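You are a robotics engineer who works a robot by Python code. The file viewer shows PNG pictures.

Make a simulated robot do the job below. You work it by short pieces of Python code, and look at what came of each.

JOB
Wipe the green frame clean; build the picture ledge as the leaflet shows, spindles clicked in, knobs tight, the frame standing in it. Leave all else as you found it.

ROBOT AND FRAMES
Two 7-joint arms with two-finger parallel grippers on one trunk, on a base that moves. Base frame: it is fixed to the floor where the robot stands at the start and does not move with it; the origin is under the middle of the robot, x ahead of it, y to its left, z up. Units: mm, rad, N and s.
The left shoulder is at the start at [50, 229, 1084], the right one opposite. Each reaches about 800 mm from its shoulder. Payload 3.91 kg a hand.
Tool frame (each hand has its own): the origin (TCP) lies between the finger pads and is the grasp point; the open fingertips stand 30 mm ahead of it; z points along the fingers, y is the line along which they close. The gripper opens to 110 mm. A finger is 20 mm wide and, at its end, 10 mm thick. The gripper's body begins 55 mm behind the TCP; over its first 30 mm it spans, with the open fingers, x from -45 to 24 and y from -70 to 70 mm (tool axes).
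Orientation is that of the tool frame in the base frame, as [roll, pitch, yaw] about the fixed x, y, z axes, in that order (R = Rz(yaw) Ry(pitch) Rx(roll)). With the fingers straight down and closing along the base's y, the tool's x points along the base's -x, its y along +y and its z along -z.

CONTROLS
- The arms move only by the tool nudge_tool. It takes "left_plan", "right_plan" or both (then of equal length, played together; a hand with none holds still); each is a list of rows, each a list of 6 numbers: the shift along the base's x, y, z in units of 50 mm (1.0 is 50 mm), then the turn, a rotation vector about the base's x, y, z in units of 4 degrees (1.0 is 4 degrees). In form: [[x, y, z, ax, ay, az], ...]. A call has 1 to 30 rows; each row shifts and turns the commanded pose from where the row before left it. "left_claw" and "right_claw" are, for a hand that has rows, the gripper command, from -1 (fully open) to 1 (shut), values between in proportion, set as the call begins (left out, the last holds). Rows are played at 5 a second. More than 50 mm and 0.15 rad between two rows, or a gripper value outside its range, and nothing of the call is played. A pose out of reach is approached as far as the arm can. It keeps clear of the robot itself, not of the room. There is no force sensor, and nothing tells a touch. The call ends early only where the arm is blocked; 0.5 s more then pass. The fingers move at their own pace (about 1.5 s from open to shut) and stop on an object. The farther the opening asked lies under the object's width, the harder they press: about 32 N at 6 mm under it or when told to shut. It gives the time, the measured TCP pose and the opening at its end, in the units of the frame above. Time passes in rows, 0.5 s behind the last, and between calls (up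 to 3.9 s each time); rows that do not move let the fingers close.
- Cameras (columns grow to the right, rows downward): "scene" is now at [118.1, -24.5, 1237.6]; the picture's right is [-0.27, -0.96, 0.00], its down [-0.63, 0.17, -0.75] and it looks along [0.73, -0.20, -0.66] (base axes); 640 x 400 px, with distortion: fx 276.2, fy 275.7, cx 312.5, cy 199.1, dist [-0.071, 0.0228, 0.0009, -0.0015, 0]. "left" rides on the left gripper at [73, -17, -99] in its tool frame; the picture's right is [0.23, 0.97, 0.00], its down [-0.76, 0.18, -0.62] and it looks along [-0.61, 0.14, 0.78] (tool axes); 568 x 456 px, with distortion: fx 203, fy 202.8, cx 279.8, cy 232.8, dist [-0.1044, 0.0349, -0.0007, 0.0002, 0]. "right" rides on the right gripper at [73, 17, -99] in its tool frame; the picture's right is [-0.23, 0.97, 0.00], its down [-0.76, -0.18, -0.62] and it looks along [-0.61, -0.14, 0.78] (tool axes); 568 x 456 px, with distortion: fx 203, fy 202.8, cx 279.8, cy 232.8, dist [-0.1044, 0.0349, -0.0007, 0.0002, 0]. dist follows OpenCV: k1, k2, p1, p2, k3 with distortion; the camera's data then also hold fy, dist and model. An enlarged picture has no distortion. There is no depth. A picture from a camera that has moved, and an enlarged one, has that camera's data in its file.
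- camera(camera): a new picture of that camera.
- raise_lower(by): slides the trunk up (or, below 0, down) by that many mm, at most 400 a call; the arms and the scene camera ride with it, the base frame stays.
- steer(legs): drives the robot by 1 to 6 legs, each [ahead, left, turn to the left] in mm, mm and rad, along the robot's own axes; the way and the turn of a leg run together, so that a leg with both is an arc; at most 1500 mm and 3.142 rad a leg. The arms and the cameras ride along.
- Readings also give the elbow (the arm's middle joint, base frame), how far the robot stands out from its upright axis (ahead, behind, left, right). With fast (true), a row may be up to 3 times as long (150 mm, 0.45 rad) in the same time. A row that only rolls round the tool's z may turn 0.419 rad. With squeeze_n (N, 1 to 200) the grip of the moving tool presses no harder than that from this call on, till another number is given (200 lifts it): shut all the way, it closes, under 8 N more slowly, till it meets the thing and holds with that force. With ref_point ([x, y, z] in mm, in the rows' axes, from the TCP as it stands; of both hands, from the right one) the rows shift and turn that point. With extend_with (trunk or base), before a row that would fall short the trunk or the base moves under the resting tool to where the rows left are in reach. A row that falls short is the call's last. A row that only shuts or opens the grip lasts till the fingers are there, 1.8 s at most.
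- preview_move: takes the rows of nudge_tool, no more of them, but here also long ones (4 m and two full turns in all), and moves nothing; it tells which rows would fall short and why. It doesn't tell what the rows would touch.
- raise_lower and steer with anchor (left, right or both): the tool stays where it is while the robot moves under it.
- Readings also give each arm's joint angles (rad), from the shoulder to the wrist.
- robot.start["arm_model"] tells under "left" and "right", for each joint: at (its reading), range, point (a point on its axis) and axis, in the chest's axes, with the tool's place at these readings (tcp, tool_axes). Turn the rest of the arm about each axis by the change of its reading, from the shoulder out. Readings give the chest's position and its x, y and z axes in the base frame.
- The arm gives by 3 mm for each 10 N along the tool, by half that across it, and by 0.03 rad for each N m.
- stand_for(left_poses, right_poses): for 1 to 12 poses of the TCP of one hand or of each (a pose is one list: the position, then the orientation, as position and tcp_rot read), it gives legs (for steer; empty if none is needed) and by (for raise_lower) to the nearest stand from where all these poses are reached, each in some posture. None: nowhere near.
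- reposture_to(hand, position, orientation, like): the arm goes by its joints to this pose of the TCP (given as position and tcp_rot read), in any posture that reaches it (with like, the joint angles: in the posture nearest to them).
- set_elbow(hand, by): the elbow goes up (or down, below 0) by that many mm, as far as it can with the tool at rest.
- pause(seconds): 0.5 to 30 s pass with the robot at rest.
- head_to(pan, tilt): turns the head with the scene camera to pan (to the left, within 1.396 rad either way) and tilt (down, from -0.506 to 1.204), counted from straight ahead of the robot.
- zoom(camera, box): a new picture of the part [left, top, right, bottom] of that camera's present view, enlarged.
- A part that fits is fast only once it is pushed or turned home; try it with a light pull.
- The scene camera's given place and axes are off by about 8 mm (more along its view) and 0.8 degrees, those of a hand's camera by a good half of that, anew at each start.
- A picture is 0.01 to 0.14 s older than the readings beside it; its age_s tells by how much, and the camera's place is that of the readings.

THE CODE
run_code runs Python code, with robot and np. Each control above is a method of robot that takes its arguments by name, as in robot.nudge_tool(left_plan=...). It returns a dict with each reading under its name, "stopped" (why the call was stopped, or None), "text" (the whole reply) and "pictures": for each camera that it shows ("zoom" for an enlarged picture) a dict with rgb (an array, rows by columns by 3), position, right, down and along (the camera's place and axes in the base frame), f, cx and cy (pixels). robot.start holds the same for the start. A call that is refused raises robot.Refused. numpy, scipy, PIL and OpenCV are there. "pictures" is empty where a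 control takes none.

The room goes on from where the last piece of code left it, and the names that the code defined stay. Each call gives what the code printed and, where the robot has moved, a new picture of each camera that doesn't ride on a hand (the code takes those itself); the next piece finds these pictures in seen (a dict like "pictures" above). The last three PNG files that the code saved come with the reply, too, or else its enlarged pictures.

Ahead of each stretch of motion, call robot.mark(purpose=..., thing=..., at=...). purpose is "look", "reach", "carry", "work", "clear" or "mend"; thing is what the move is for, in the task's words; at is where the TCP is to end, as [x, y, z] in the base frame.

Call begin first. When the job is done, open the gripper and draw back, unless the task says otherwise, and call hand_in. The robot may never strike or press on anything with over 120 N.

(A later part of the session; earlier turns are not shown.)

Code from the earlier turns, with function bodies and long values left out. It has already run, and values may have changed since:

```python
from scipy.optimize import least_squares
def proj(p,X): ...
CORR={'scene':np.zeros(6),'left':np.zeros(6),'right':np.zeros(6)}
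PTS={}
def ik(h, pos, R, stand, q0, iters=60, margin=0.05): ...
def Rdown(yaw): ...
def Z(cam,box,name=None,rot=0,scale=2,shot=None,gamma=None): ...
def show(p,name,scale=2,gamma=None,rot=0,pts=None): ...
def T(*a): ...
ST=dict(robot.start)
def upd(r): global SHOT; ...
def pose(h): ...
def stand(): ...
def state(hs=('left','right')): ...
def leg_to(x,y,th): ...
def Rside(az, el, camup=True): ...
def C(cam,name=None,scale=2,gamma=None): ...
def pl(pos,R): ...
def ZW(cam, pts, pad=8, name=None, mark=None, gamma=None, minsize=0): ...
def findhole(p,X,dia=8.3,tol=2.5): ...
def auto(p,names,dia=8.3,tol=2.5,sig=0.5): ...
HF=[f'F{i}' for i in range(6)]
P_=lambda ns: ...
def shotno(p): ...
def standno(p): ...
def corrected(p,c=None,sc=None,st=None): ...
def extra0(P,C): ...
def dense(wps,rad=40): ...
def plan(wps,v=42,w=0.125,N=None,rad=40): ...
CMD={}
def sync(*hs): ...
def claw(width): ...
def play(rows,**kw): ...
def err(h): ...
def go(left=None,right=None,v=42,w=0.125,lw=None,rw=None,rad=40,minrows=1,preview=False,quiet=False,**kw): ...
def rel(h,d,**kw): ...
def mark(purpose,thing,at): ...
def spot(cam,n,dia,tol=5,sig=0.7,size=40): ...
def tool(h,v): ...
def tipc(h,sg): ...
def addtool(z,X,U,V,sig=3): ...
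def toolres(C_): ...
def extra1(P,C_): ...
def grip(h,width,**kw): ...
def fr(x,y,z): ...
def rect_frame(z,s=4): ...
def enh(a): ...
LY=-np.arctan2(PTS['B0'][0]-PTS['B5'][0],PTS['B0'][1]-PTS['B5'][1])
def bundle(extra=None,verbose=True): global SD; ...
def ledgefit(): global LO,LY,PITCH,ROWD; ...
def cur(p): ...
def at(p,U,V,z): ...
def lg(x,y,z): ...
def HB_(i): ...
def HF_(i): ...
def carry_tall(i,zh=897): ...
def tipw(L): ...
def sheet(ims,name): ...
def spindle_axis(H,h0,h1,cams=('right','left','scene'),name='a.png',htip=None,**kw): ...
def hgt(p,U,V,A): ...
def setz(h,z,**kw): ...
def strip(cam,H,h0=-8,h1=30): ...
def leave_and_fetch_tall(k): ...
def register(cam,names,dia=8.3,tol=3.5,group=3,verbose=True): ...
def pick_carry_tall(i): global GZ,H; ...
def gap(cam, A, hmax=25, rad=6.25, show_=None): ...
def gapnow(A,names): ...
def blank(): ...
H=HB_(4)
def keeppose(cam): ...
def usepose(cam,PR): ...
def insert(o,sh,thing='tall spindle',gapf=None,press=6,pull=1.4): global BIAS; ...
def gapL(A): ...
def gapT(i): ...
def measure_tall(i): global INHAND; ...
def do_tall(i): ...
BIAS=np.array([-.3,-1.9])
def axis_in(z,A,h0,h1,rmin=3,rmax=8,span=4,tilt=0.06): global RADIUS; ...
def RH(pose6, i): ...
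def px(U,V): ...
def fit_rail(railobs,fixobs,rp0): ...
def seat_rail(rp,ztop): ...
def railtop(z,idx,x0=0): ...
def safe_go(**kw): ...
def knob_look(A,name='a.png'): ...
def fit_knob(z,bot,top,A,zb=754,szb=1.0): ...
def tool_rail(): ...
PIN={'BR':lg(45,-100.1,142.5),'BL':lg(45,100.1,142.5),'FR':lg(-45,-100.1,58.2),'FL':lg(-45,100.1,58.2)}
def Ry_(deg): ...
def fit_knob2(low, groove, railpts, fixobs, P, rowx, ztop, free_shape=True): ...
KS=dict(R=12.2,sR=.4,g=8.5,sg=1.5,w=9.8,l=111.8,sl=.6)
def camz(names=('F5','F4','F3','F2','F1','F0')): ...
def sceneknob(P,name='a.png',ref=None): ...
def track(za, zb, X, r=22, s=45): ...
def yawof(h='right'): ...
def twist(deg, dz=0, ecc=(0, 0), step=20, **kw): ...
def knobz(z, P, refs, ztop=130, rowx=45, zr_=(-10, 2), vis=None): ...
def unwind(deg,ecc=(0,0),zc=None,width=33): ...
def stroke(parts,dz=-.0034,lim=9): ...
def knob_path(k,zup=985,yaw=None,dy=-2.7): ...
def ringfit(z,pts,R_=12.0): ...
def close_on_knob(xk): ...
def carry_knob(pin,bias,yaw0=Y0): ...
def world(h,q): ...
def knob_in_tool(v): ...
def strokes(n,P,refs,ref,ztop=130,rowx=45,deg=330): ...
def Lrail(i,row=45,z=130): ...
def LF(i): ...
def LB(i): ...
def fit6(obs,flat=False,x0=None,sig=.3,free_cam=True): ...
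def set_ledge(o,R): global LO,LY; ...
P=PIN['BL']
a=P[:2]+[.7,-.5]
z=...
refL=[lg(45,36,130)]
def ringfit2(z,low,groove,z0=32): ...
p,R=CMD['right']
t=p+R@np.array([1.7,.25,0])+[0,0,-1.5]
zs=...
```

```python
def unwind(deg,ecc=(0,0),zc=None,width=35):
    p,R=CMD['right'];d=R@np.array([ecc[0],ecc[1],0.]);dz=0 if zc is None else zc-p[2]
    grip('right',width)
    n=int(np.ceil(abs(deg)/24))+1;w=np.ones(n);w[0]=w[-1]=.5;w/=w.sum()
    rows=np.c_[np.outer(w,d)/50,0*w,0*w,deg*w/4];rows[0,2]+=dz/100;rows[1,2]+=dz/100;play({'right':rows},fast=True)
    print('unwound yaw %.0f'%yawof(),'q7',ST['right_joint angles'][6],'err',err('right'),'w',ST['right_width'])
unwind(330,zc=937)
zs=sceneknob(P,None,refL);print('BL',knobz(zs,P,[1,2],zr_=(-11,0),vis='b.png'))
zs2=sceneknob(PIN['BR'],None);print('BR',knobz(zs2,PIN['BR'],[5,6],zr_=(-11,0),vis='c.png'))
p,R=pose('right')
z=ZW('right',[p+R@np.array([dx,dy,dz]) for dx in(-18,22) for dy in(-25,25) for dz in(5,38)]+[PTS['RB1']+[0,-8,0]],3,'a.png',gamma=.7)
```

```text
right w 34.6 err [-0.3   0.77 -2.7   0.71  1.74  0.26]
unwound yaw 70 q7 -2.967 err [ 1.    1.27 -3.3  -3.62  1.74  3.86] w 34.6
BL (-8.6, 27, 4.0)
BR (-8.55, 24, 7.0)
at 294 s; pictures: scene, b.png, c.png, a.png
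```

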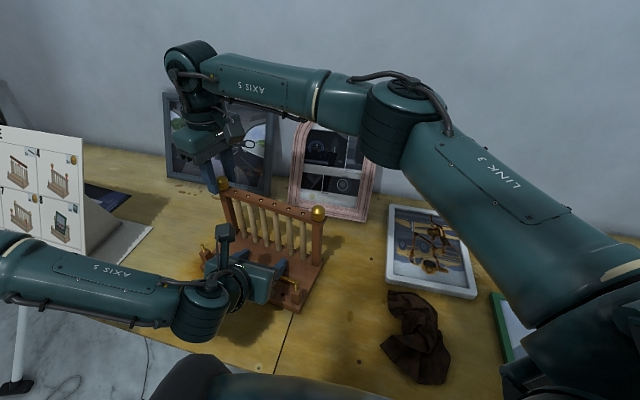

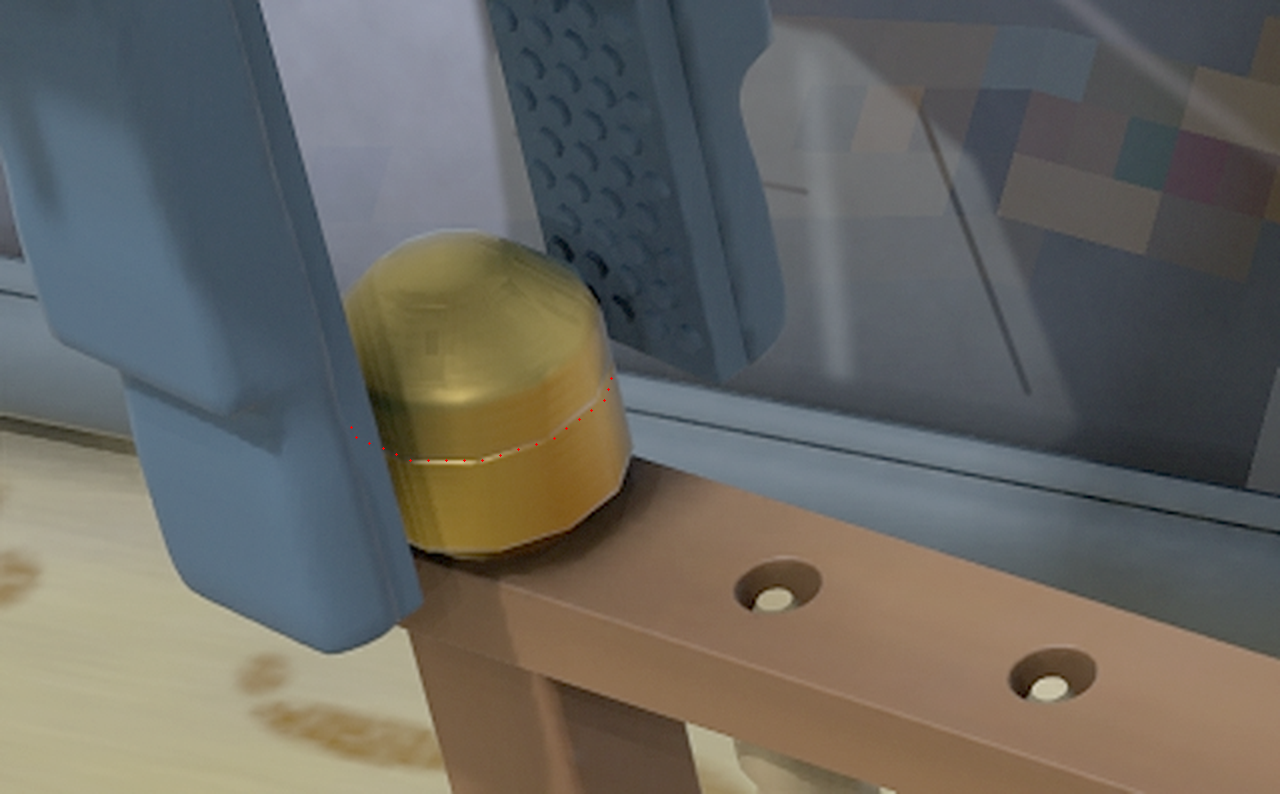

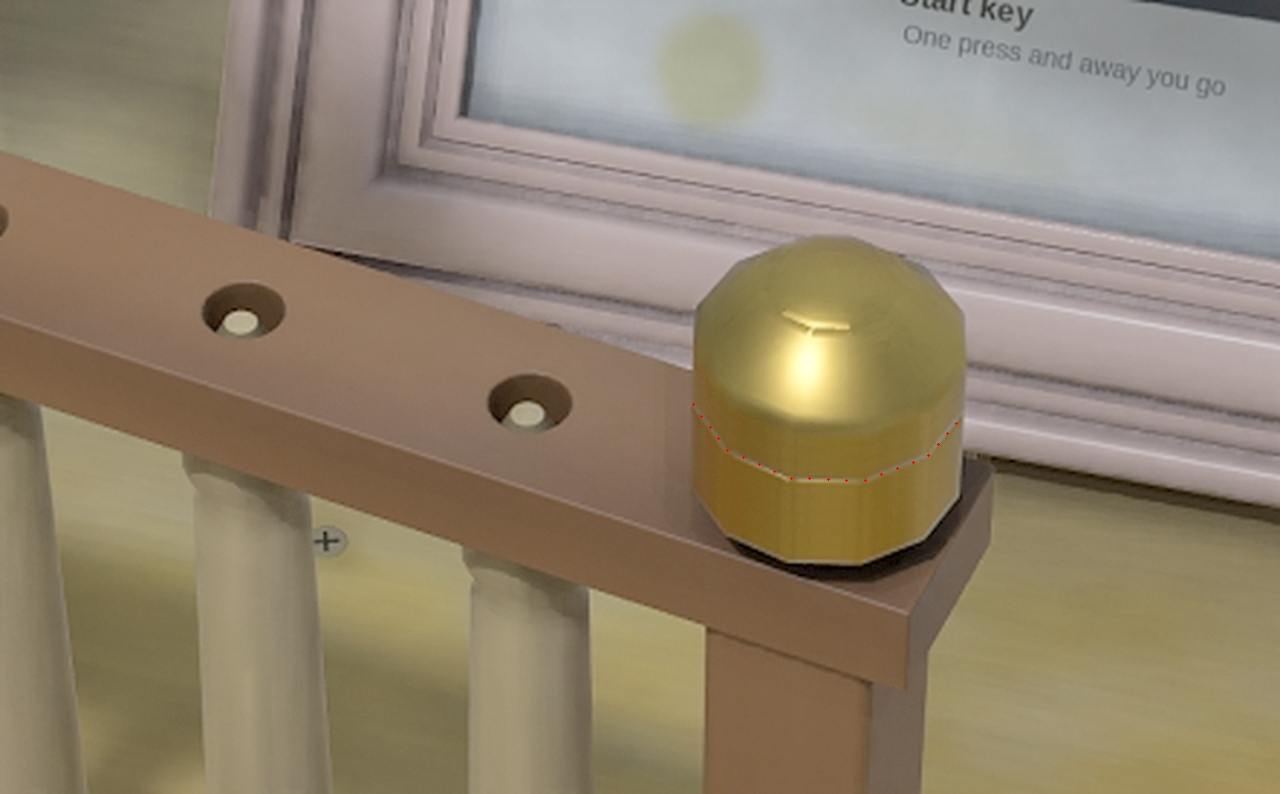

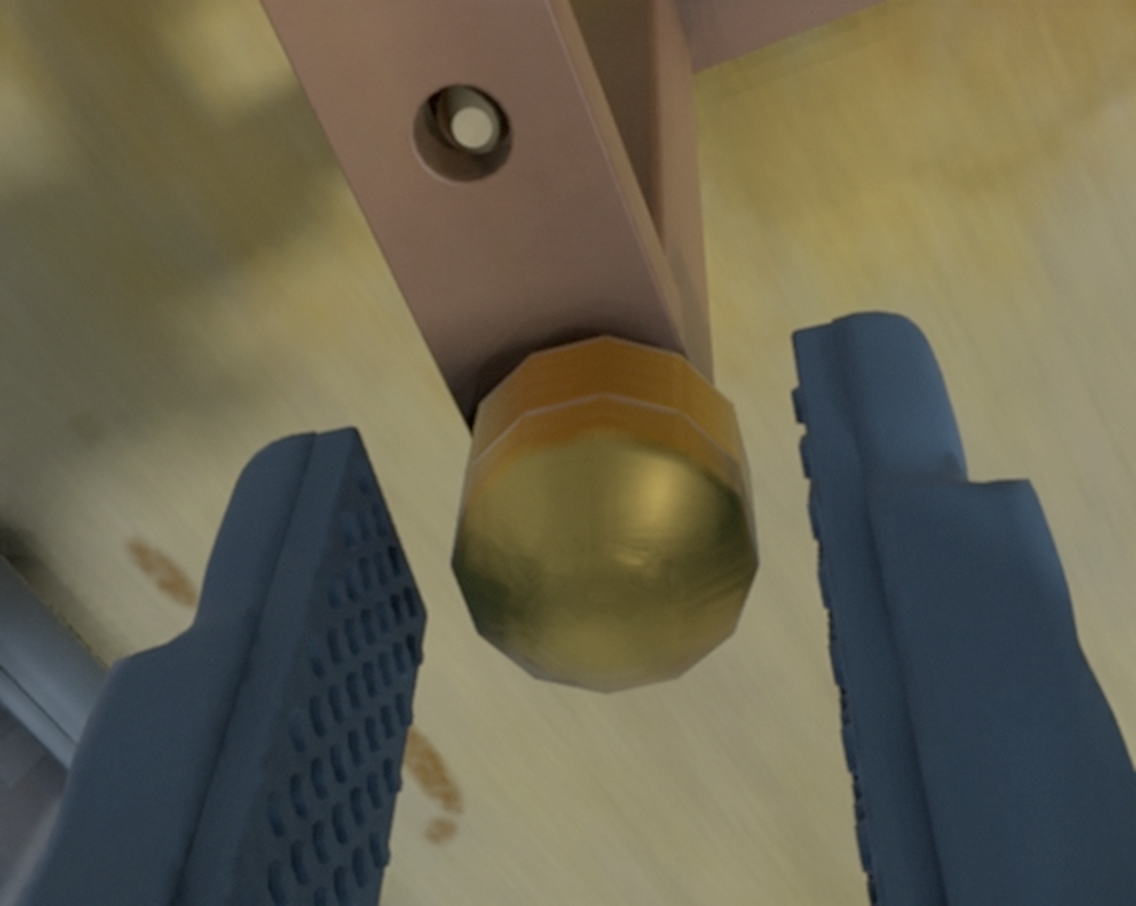

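```python
grip('right',0)
if 21<ST['right_width']<24.5:
    twist(-200,-.6)
    zs=sceneknob(P,None,refL);print(knobz(zs,P,[1,2],zr_=(-11,0),vis='b.png'))
    p,R=pose('right')
    z=ZW('right',[p+R@np.array([dx,dy,dz]) for dx in(-18,22) for dy in(-25,25) for dz in(5,38)],3,'a.png',gamma=.7)
```

```text
right w 22.6 err [-0.    1.77 -3.2  -4.16  3.2   3.86]
twist -200 yaw -130 cmdz 936.4 err [ 0.4   1.97 -3.1  -0.    4.68  6.33] w 23.1 q7 0.524 left [  8.36 -13.78  -2.7 ]
(-8.85, 25, 4.6)
at 297 s; pictures: scene, b.png, a.png
```

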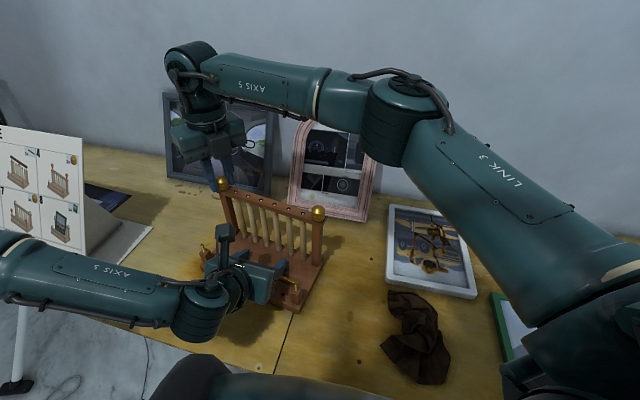

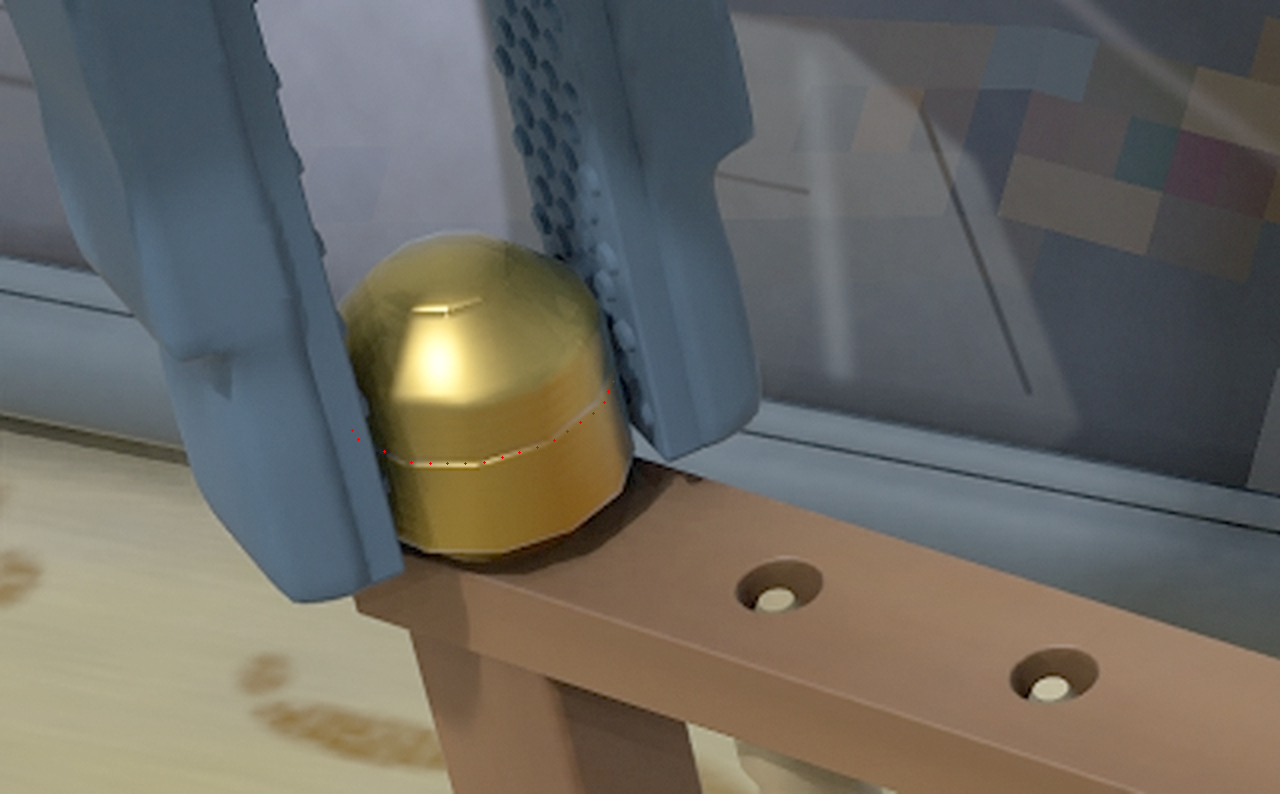

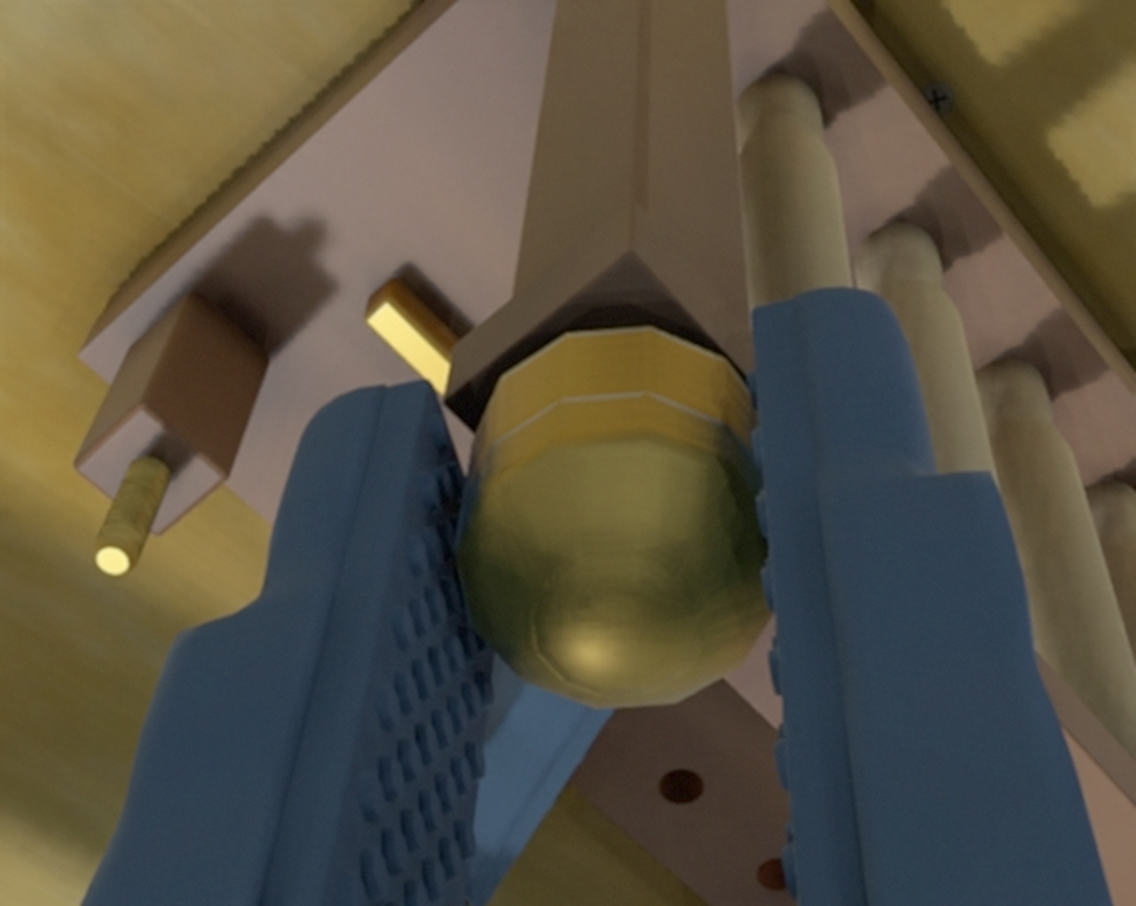

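```python
twist(-45,0,step=12)
zs=sceneknob(P,None,refL);print(knobz(zs,P,[1,2],zr_=(-11,0),vis='b.png'))
p,R=pose('right')
z=ZW('right',[p+R@np.array([dx,dy,dz]) for dx in(-18,22) for dy in(-25,25) for dz in(5,38)],3,'a.png',gamma=.7)
```

```text
twist -45 yaw -175 cmdz 936.4 err [ 0.6   0.07 -3.   -1.5  -1.14  6.73] w 23.1 q7 1.311 left [  8.36 -13.78  -2.7 ]
(-8.95, 23, 6.0)
at 299 s; pictures: scene, b.png, a.png
```

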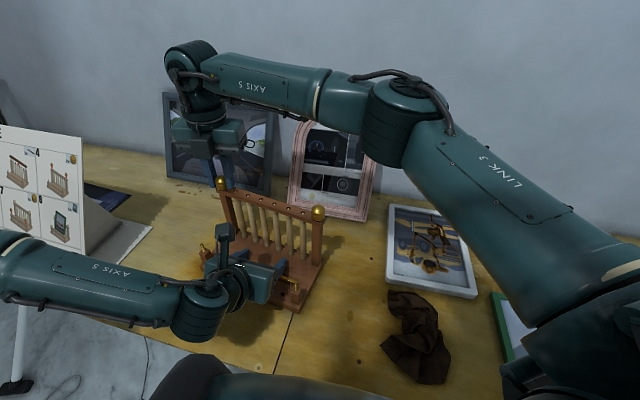

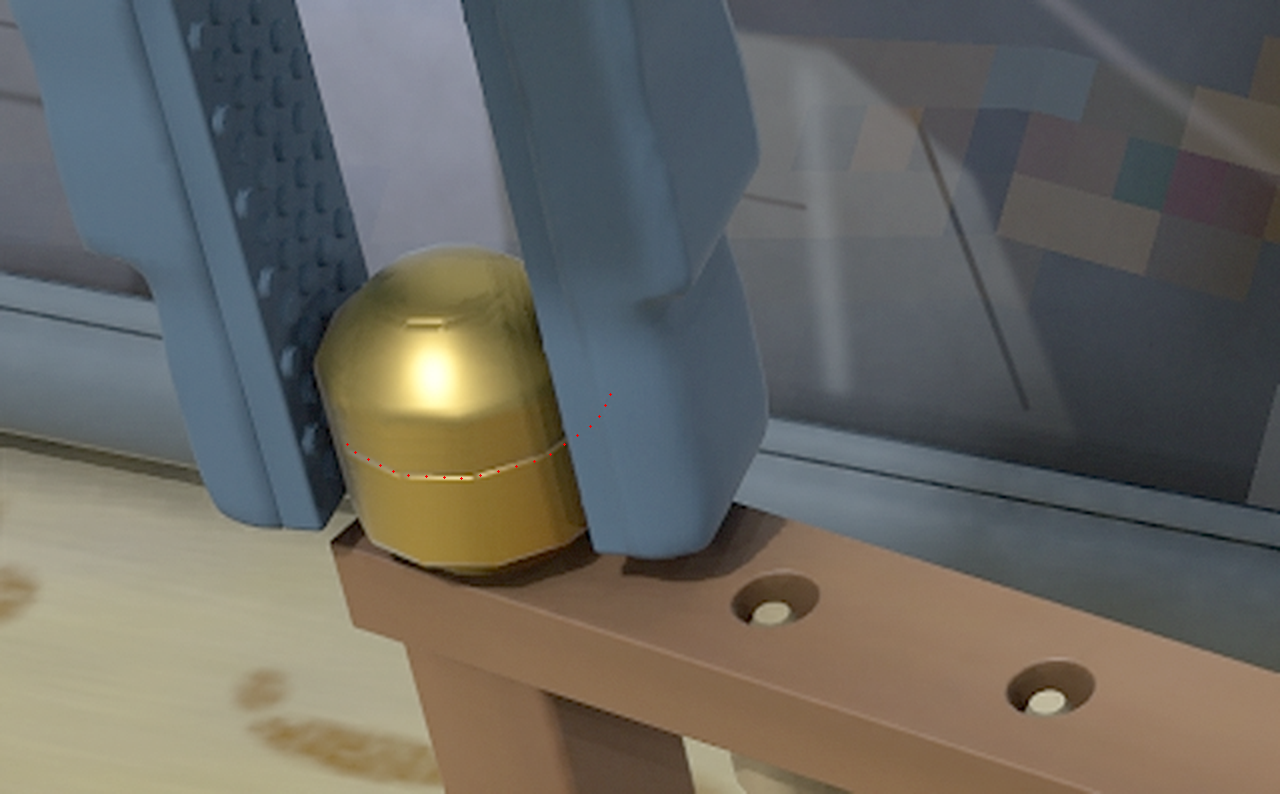

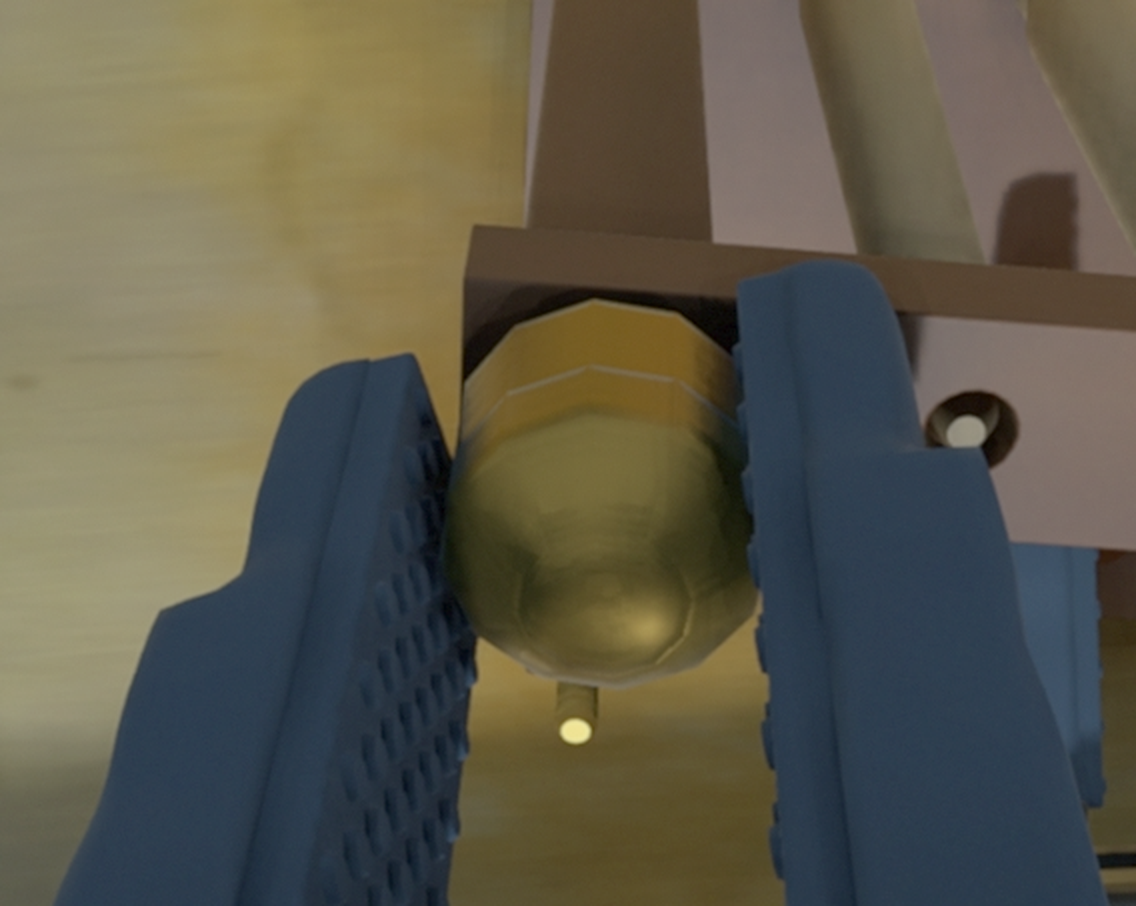

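```python
print(P_(['S%d'%i for i in range(6)]))
RS=Rdown(-np.pi/2+LY)
pL=CMD['left'][0]
for az,el,loc in [(-25,30,(-140,50,75)),(-35,25,(-130,80,60)),(-35,20,(-130,80,50))]:
    RLh=Rside(np.radians(az),np.radians(el));t=lg(*loc)
    print(az,el,t);go(left=[(pL+[0,0,25],None,12),(t,RLh)],preview=True)
S=PTS['S0'];p=CMD['right'][0];y0=-175;ys=np.degrees(-np.pi/2+LY);f=lambda t:Ry_(y0+t*(ys-y0))
wp=[([p[0],p[1],985],None,20),([690,-100,980],f(.5),60),([660,-450,900],f(.95),80),([S[0],S[1],855],f(1))]
go(right=wp,preview=True)
print(yawof(),robot.start['arm_model']['left'].keys() if isinstance(robot.start['arm_model']['left'],dict) else '')
print([j['range'] for j in robot.start['arm_model']['left']['joints']])
```

```text
[[ 640.79 -541.2   812.81]
 [ 639.03 -579.6   812.19]
 [ 636.74 -617.63  812.27]
 [ 634.45 -655.64  812.22]
 [ 632.16 -693.26  812.3 ]
 [ 629.91 -731.29  812.12]]
-25 30 [527.55 206.74 842.62]
6 every row is in reach
-35 25 [543.82 233.86 827.62]
8 every row is in reach
-35 20 [543.82 233.86 817.62]
8 every row is in reach
22 every row is in reach
-174.99999999999966 dict_keys(['at', 'range', 'point', 'axis', 'slides', 'tcp', 'tool_axes'])
Traceback (most recent call last):
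  File "code112", line 11, in <module>
    print([j['range'] for j in robot.start['arm_model']['left']['joints']])
                               ~~~~~~~~~~~~~~~~~~~~~~~~~~~~~~~~^^^^^^^^^^
KeyError: 'joints'
at 299 s; pictures: scene
```

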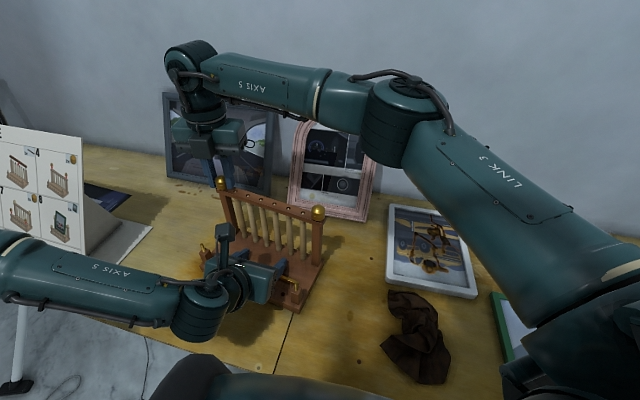

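```python
mark('clear','knob',CMD['right'][0]+[0,0,48]);grip('right',34)
RLh=Rside(np.radians(-35),np.radians(25));pL=CMD['left'][0];p=CMD['right'][0]
S=PTS['S0']
mark('reach','short spindle',[S[0]-.4,S[1]+.2,853])
wp=[([p[0],p[1],985],None,20),([690,-100,980],f(.5),60),([660,-450,900],f(.95),80),([S[0]-.4,S[1]+.2,872],f(1),12),([S[0]-.4,S[1]+.2,853],f(1))]
wl=[(pL+[0,0,22],None,12),(lg(-105,10,62),Rside(np.radians(-15),np.radians(31)),30),(lg(-135,80,60),RLh)]
go(left=wl,right=wp,v=44);state()
A=np.array([S[0],S[1],767.6])
z=ZW('right',[A+[dx,dy,h] for dx in(-25,25) for dy in(-45,20) for h in(0,70)],3,'a.png',mark=[A,A+[0,0,36],PTS['S0'],PTS['S1']],gamma=.7)
C('left','b.png',2,.7);
```

```text
right w 33.9 err [ 1.5   1.67 -3.2  -1.59 -0.14 -2.27]
left N 21 [540.4, 234.3, 828.9] err [ 1.46 -0.64  1.28 -0.53  3.38 -1.2 ] w 70.0
right N 21 [641.6, -540.2, 851.2] err [ 1.21  0.8  -1.8  -0.85  0.8  -0.09] w 33.9
left [540.4, 234.3, 828.9] [3.136, -1.132, -0.607] w 70.0 q [1.414, 1.147, -2.028, 2.168, -0.529, -0.047, -1.442] el [176.0, 482.6, 1047.2]
right [641.6, -540.2, 851.2] [-3.141, 0.001, 1.352] w 33.9 q [1.548, 2.236, -1.681, 1.838, -1.593, 1.445, -1.278] el [343.4, -546.4, 1081.3]
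t 304.2 chest [235.4, -52.7, 1077.0] [235.7, -48.7, 0.469]
at 304 s; pictures: scene, a.png, b.png
```

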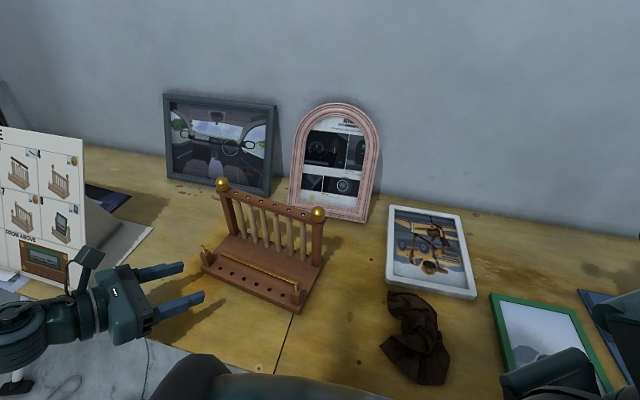

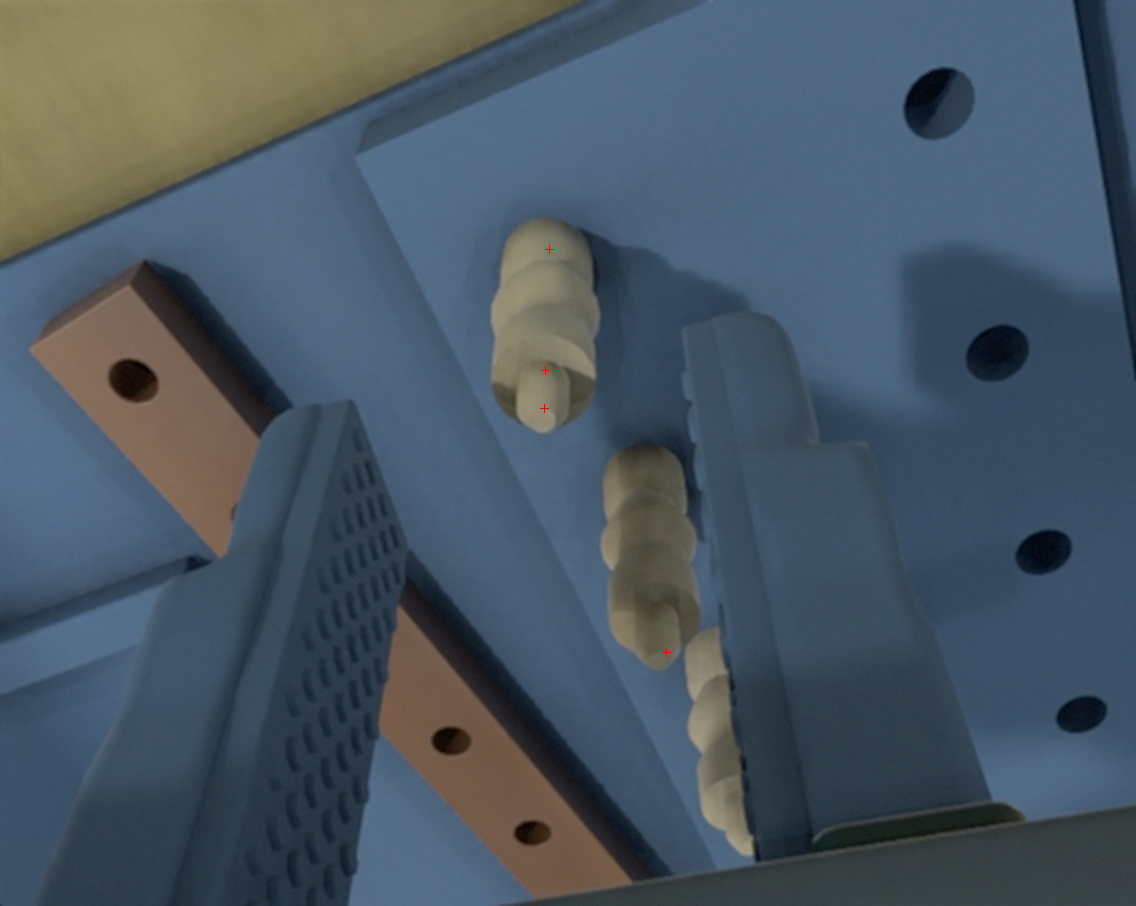

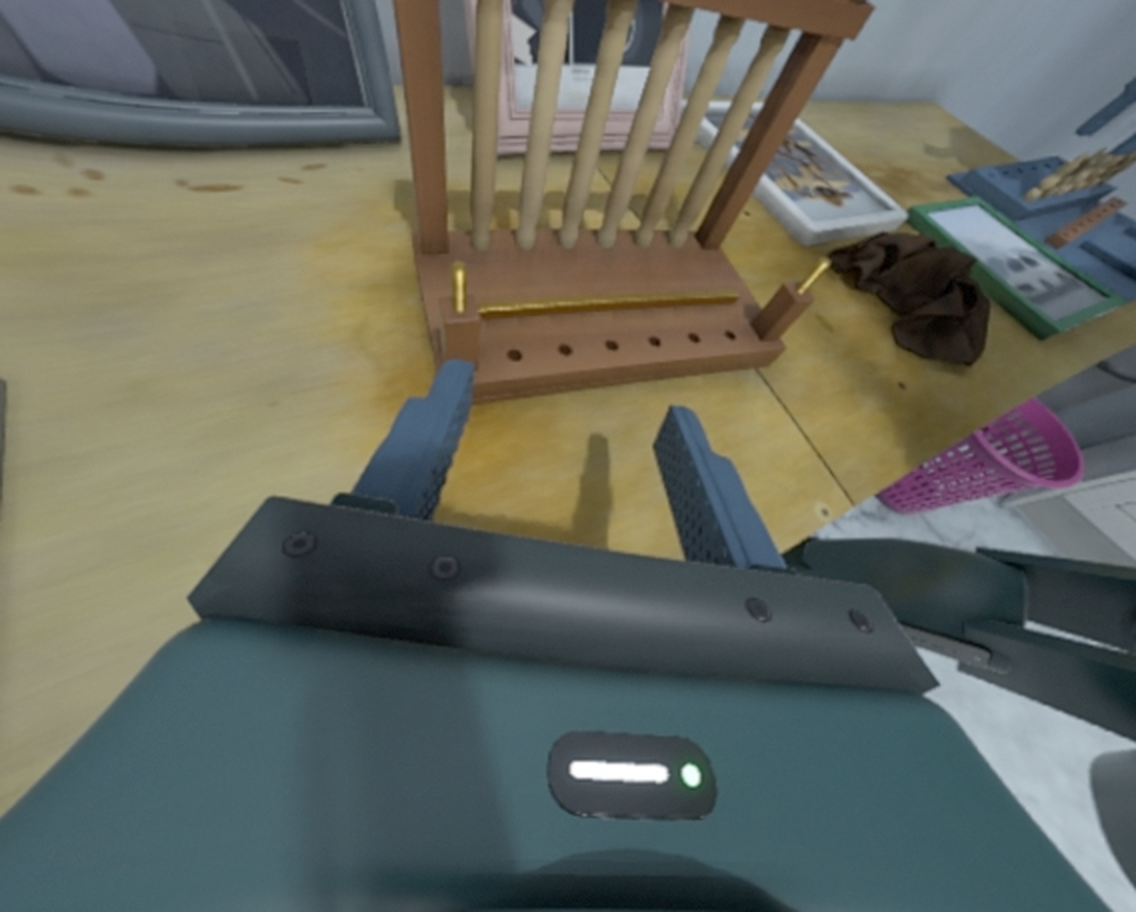

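```python
ol=register('left',HF);os_=register('scene',HF)
obs=[(z_,LF(int(n[1])),2*uv[0]+.5,2*uv[1]+.5) for o_ in (ol,os_) for z_,n,uv in o_]
print(px(101,101))
o6,R6=fit6(obs,flat=True,sig=.15)
ZW('left',[lg(45,y,h) for y in(-90,90) for h in (-10,25)],4,'a.png',gamma=.7)
ZW('scene',[lg(x,y,h) for x in (-57,57) for y in(-112,112) for h in (-20,160)],4,'b.png',gamma=.7)
ZW('scene',[lg(-150,450,0),lg(-150,450,270),lg(50,330,270),lg(50,330,0)],10,'c.png');
```

```text
left reg ['F0', 'F1', 'F2', 'F3', 'F4', 'F5'] max res mm 0.05 [-1.3 -0.5  0.1 -0.3 -0.1  1.9]
scene reg ['F0', 'F1', 'F2', 'F3', 'F4', 'F5'] max res mm 0.02 [-0.2  0.   0.6  0.3  1.2  2.9]
[50.25 50.25]
d [ 7.2  5.2 -0. ] rot deg [ 0.    0.   -8.24] res [ 0.2  0.1 -0.  -0.  -0.2  0.1  0.   0.  -0.  -0.   0.1 -0.1 -0.1 -0.1  0.   0.   0.1  0.1 -0.1 -0.1 -0.   0.   0.1  0.1]
at 304 s; pictures: a.png, b.png, c.png
```

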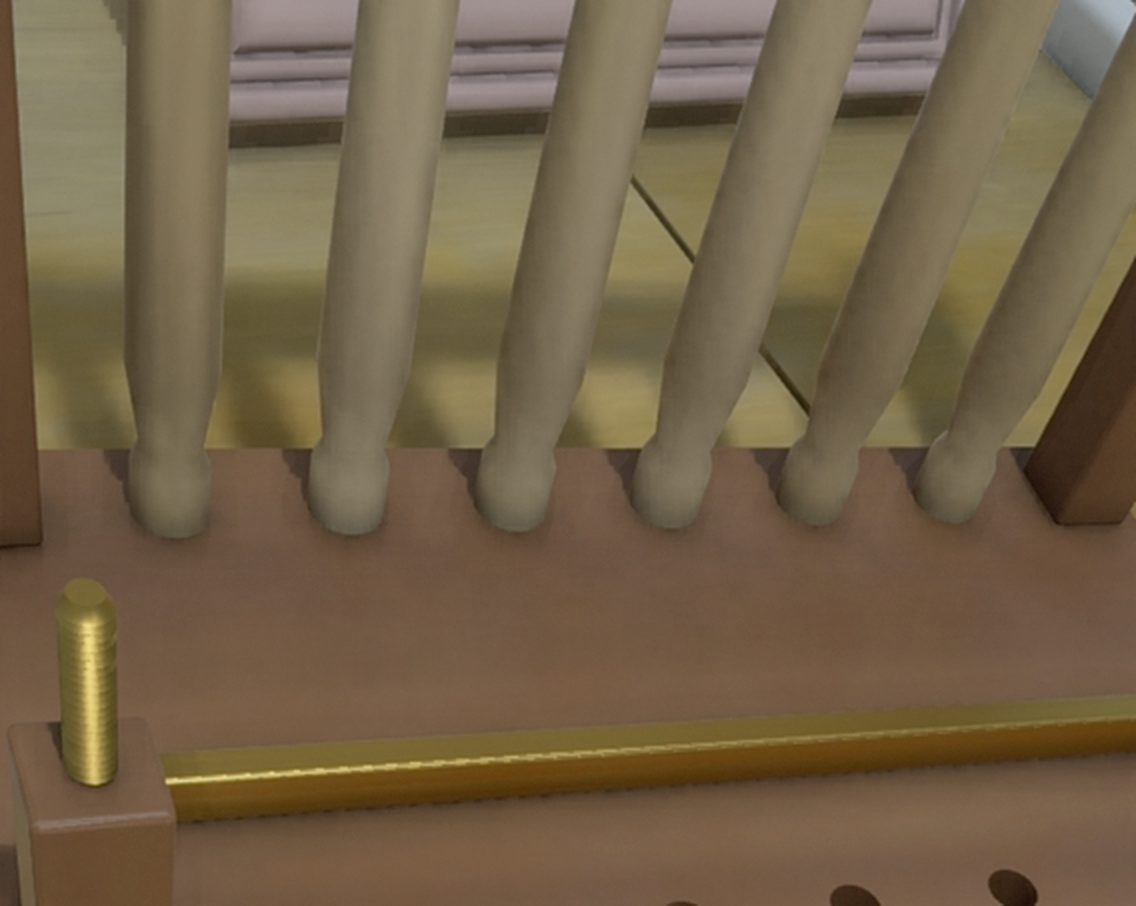

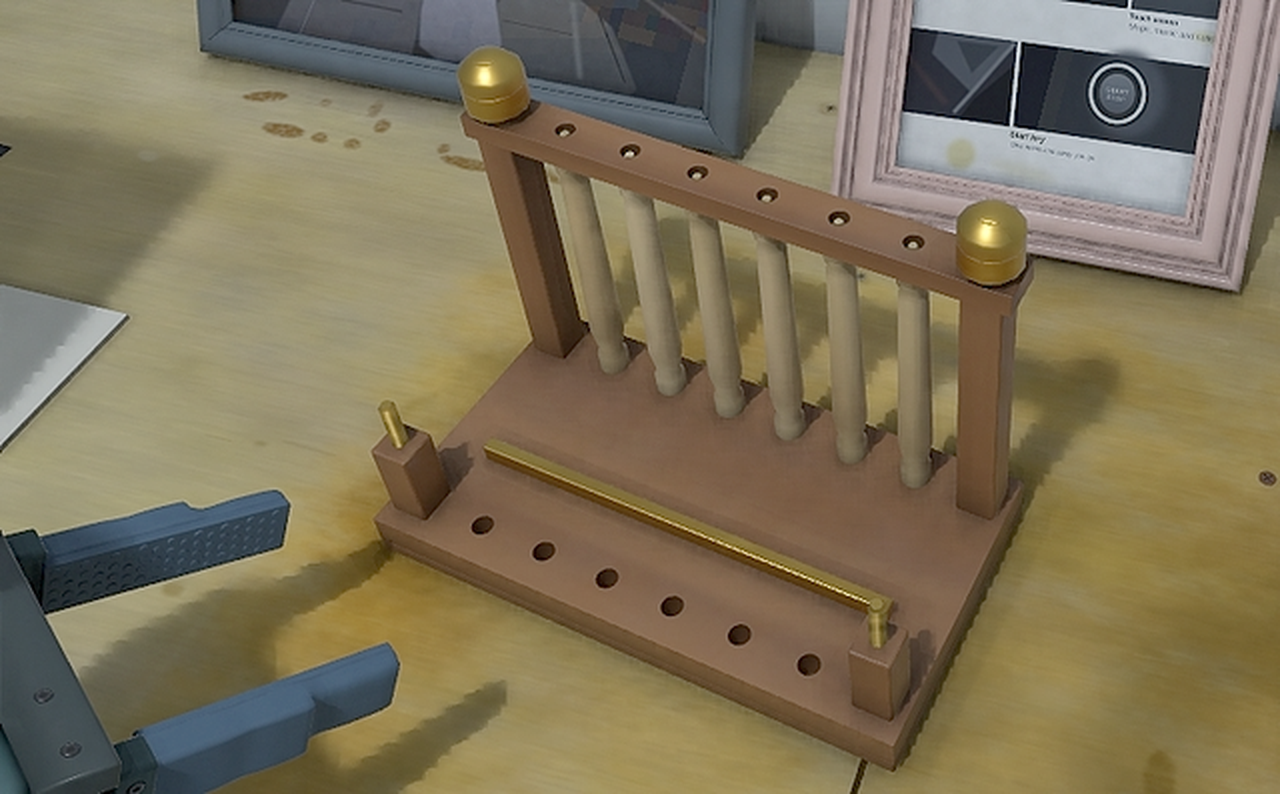

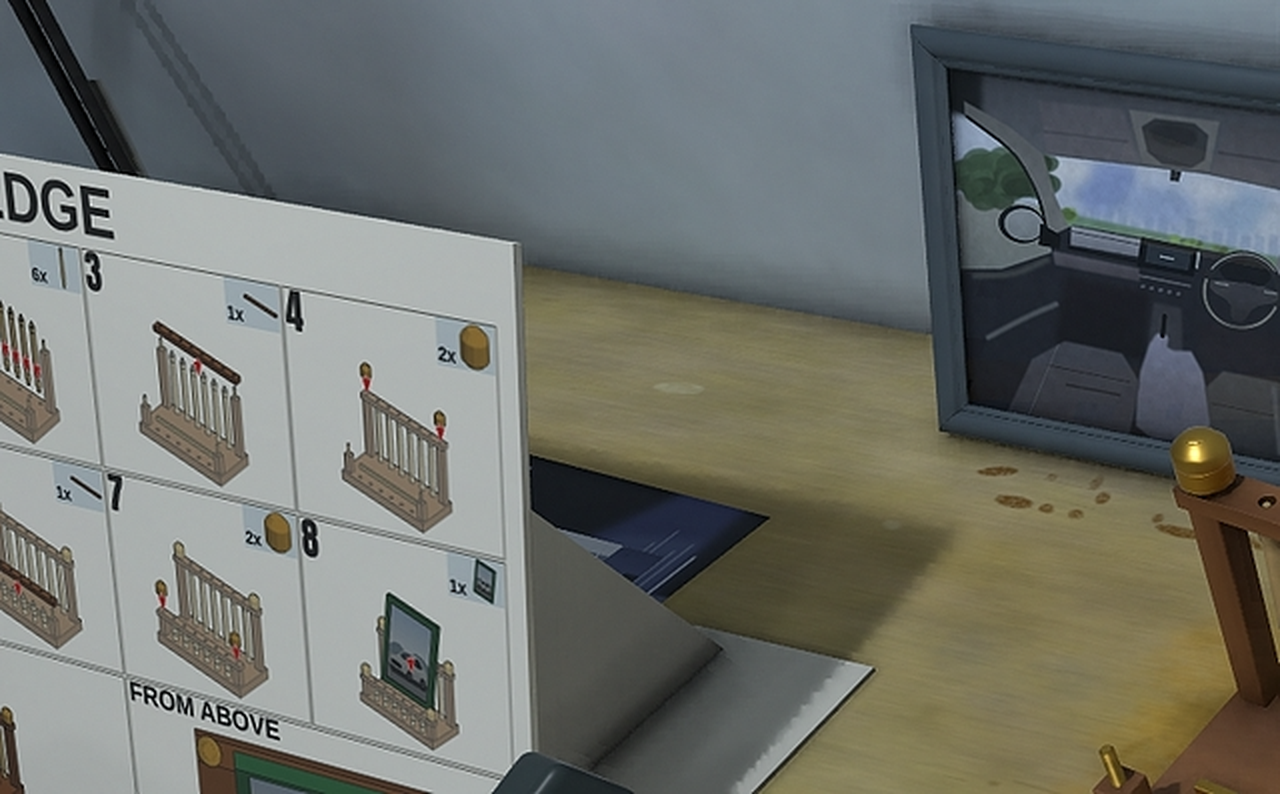

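```python
set_ledge(o6,R6);RS=Rdown(-np.pi/2+LY)
z=ZW('right',[A+[dx,dy,h] for dx in(-10,10) for dy in(-10,10) for h in(0,48)],2,'a.png',mark=[A,A+[0,0,36],PTS['S0']],gamma=.7)
print(pose('right')[0],CMD['right'][0])
```

```text
ledge [652.57 127.22 767.62] -12.348664916851142
[ 641.6 -540.2  851.2] [ 640.39 -541.    853.  ]
at 304 s; pictures: a.png
```

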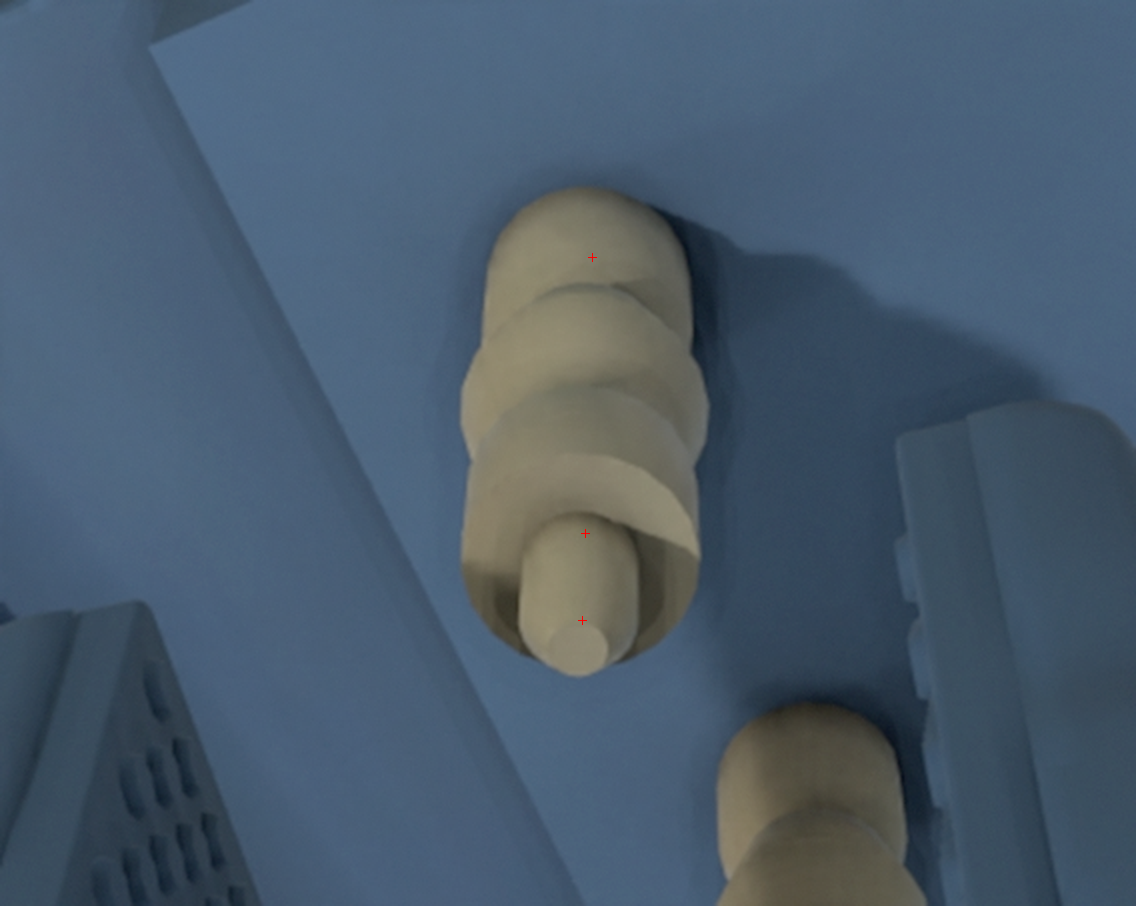

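```python
X=at(z,579,649,812.5);d=X-pose('right')[0];print(X,d)
PB=(CMD['right'][0]+d-PTS['S0'])[:2]*[1,1];print(PB)
ZG=811.5
def pick_short(k,travel=True):
    g=np.r_[PTS['S%d'%k][:2]+PB,ZG];p=CMD['right'][0]
    mark('reach','short spindle',g)
    if travel: wp=[([p[0],p[1],872],None,18),([650,-130,885],None,60),([662,-440,880],RS,60),(g+[0,0,52],RS,14),(g,RS)]
    else: wp=[(g+[0,0,30],RS,6),(g,RS)]
    r=safe_go(right=wp,v=44 if travel else 15)
    if r is None or r['stopped']: return False
    grip('right',0);return 10<ST['right_width']<15
def carry_short(i,hover=16):
    global H
    H=lg(*LF(i));p=CMD['right'][0];t=np.r_[H[:2]+BIAS,ZG+hover]
    mark('carry','short spindle',t)
    setz('right',ZG+14,v=9,quiet=True)
    r=safe_go(right=[([p[0],p[1],885],None,22),([662,-440,892],None,60),([650,-130,895],None,60),([t[0],t[1],890],RS,20),(t,RS)],v=44)
    return r is not None and not r['stopped']
ok=pick_short(0,False);print(ok)
z=ZW('right',[A+[dx,dy,h] for dx in(-20,20) for dy in(-15,15) for h in(0,60)],2,'a.png',mark=[A,A+[0,0,36],PTS['S0']],gamma=.7)
```

```text
[ 639.86 -542.7   812.5 ] [ -1.74  -2.5  -38.7 ]
[-2.14 -2.3 ]
right N 5 [638.5, -541.7, 809.2] err [-0.16  1.8  -2.3  -3.06  0.06  2.73] w 33.9
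right w 11.4 err [ 0.04  1.7  -2.3  -3.48 -1.9   2.73]
True
at 307 s; pictures: scene, a.png
```

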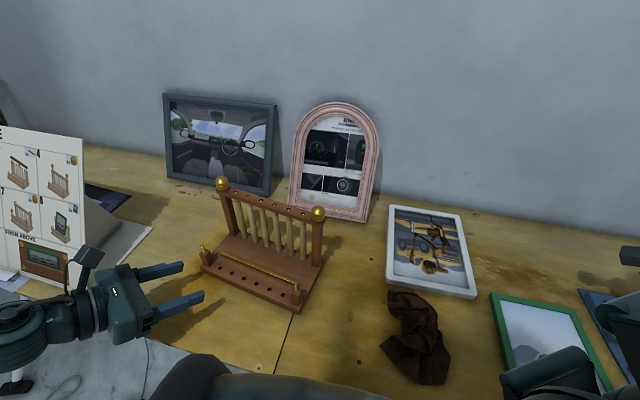

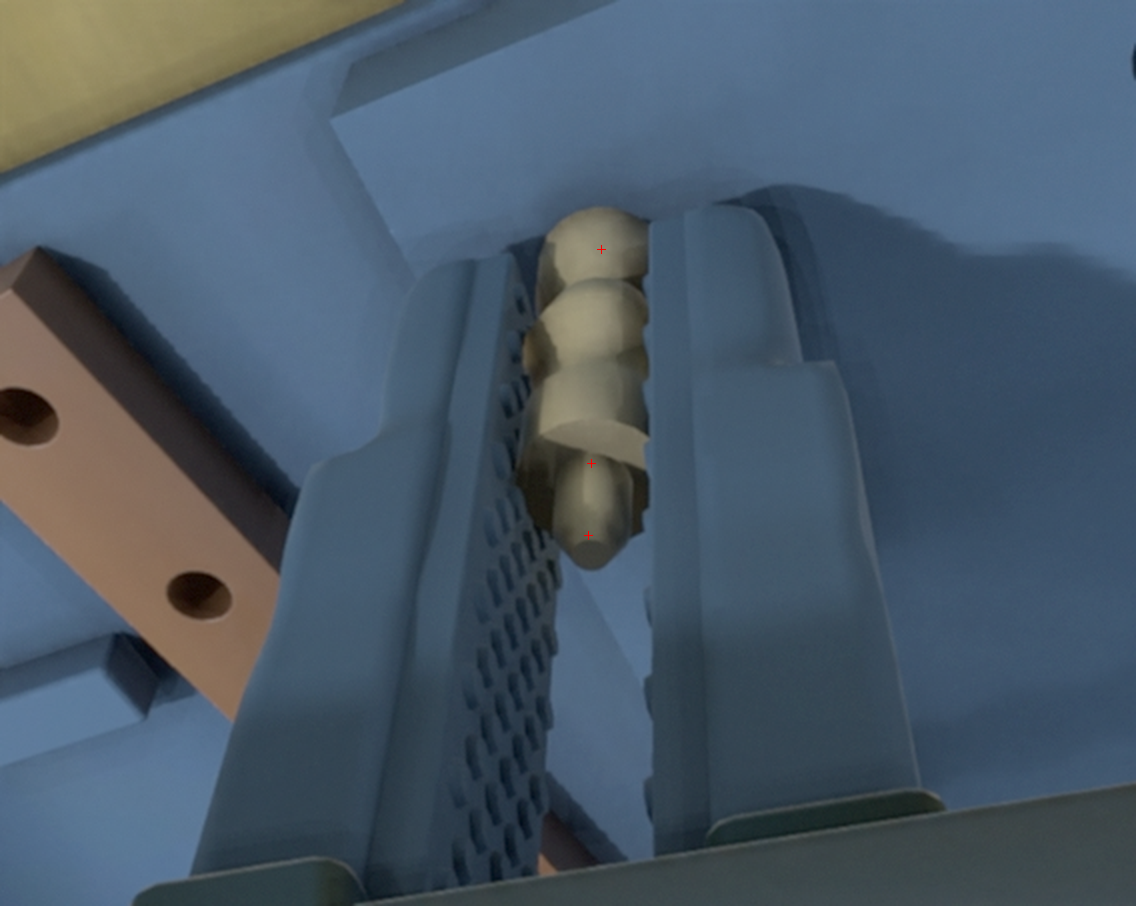

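```python
def carry_short(i,hover=16):
    global H
    H=lg(*LF(i));p=CMD['right'][0];t=np.r_[H[:2]+BIAS,ZG+hover]
    mark('carry','short spindle',t)
    r=safe_go(right=[([p[0],p[1],885],None,22),([662,-440,892],None,60),([650,-130,895],None,60),([t[0],t[1],892],RS,20),(t,RS)],v=44)
    return r is not None and not r['stopped']
BIAS=np.array([-.6,-.6])
print(carry_short(5))
for cam in ('left','scene','right'): register(cam,HF[:5])
ims=[]
for cam in ('right','left','scene'):
    z=ZW(cam,[H+[dx,dy,h] for dx in(-18,18) for dy in(-18,18) for h in(-5,45)],2);show(z,{'right':'a','left':'b','scene':'c'}[cam]+'.png',2,.7,pts=[H,H+[0,0,6],H+[0,0,16]])
```

```text
right N 19 [593.2, 68.0, 825.3] err [ 0.49  1.63 -2.2  -3.57  2.4   3.73] w 11.4
True
left reg ['F0', 'F1', 'F2', 'F3', 'F4'] max res mm 0.03 [-0.4  0.1  0.3  0.1  0.2 -0.6]
scene reg ['F0', 'F1', 'F3'] max res mm 0.30 [ 1.4 -1.5 -3.3  0.6 -1.3 -4.9]
right reg ['F3'] max res mm 0.00 [-0.  -2.7 -1.   0.4 -0.   0. ]
at 311 s; pictures: scene, a.png, b.png, c.png
```

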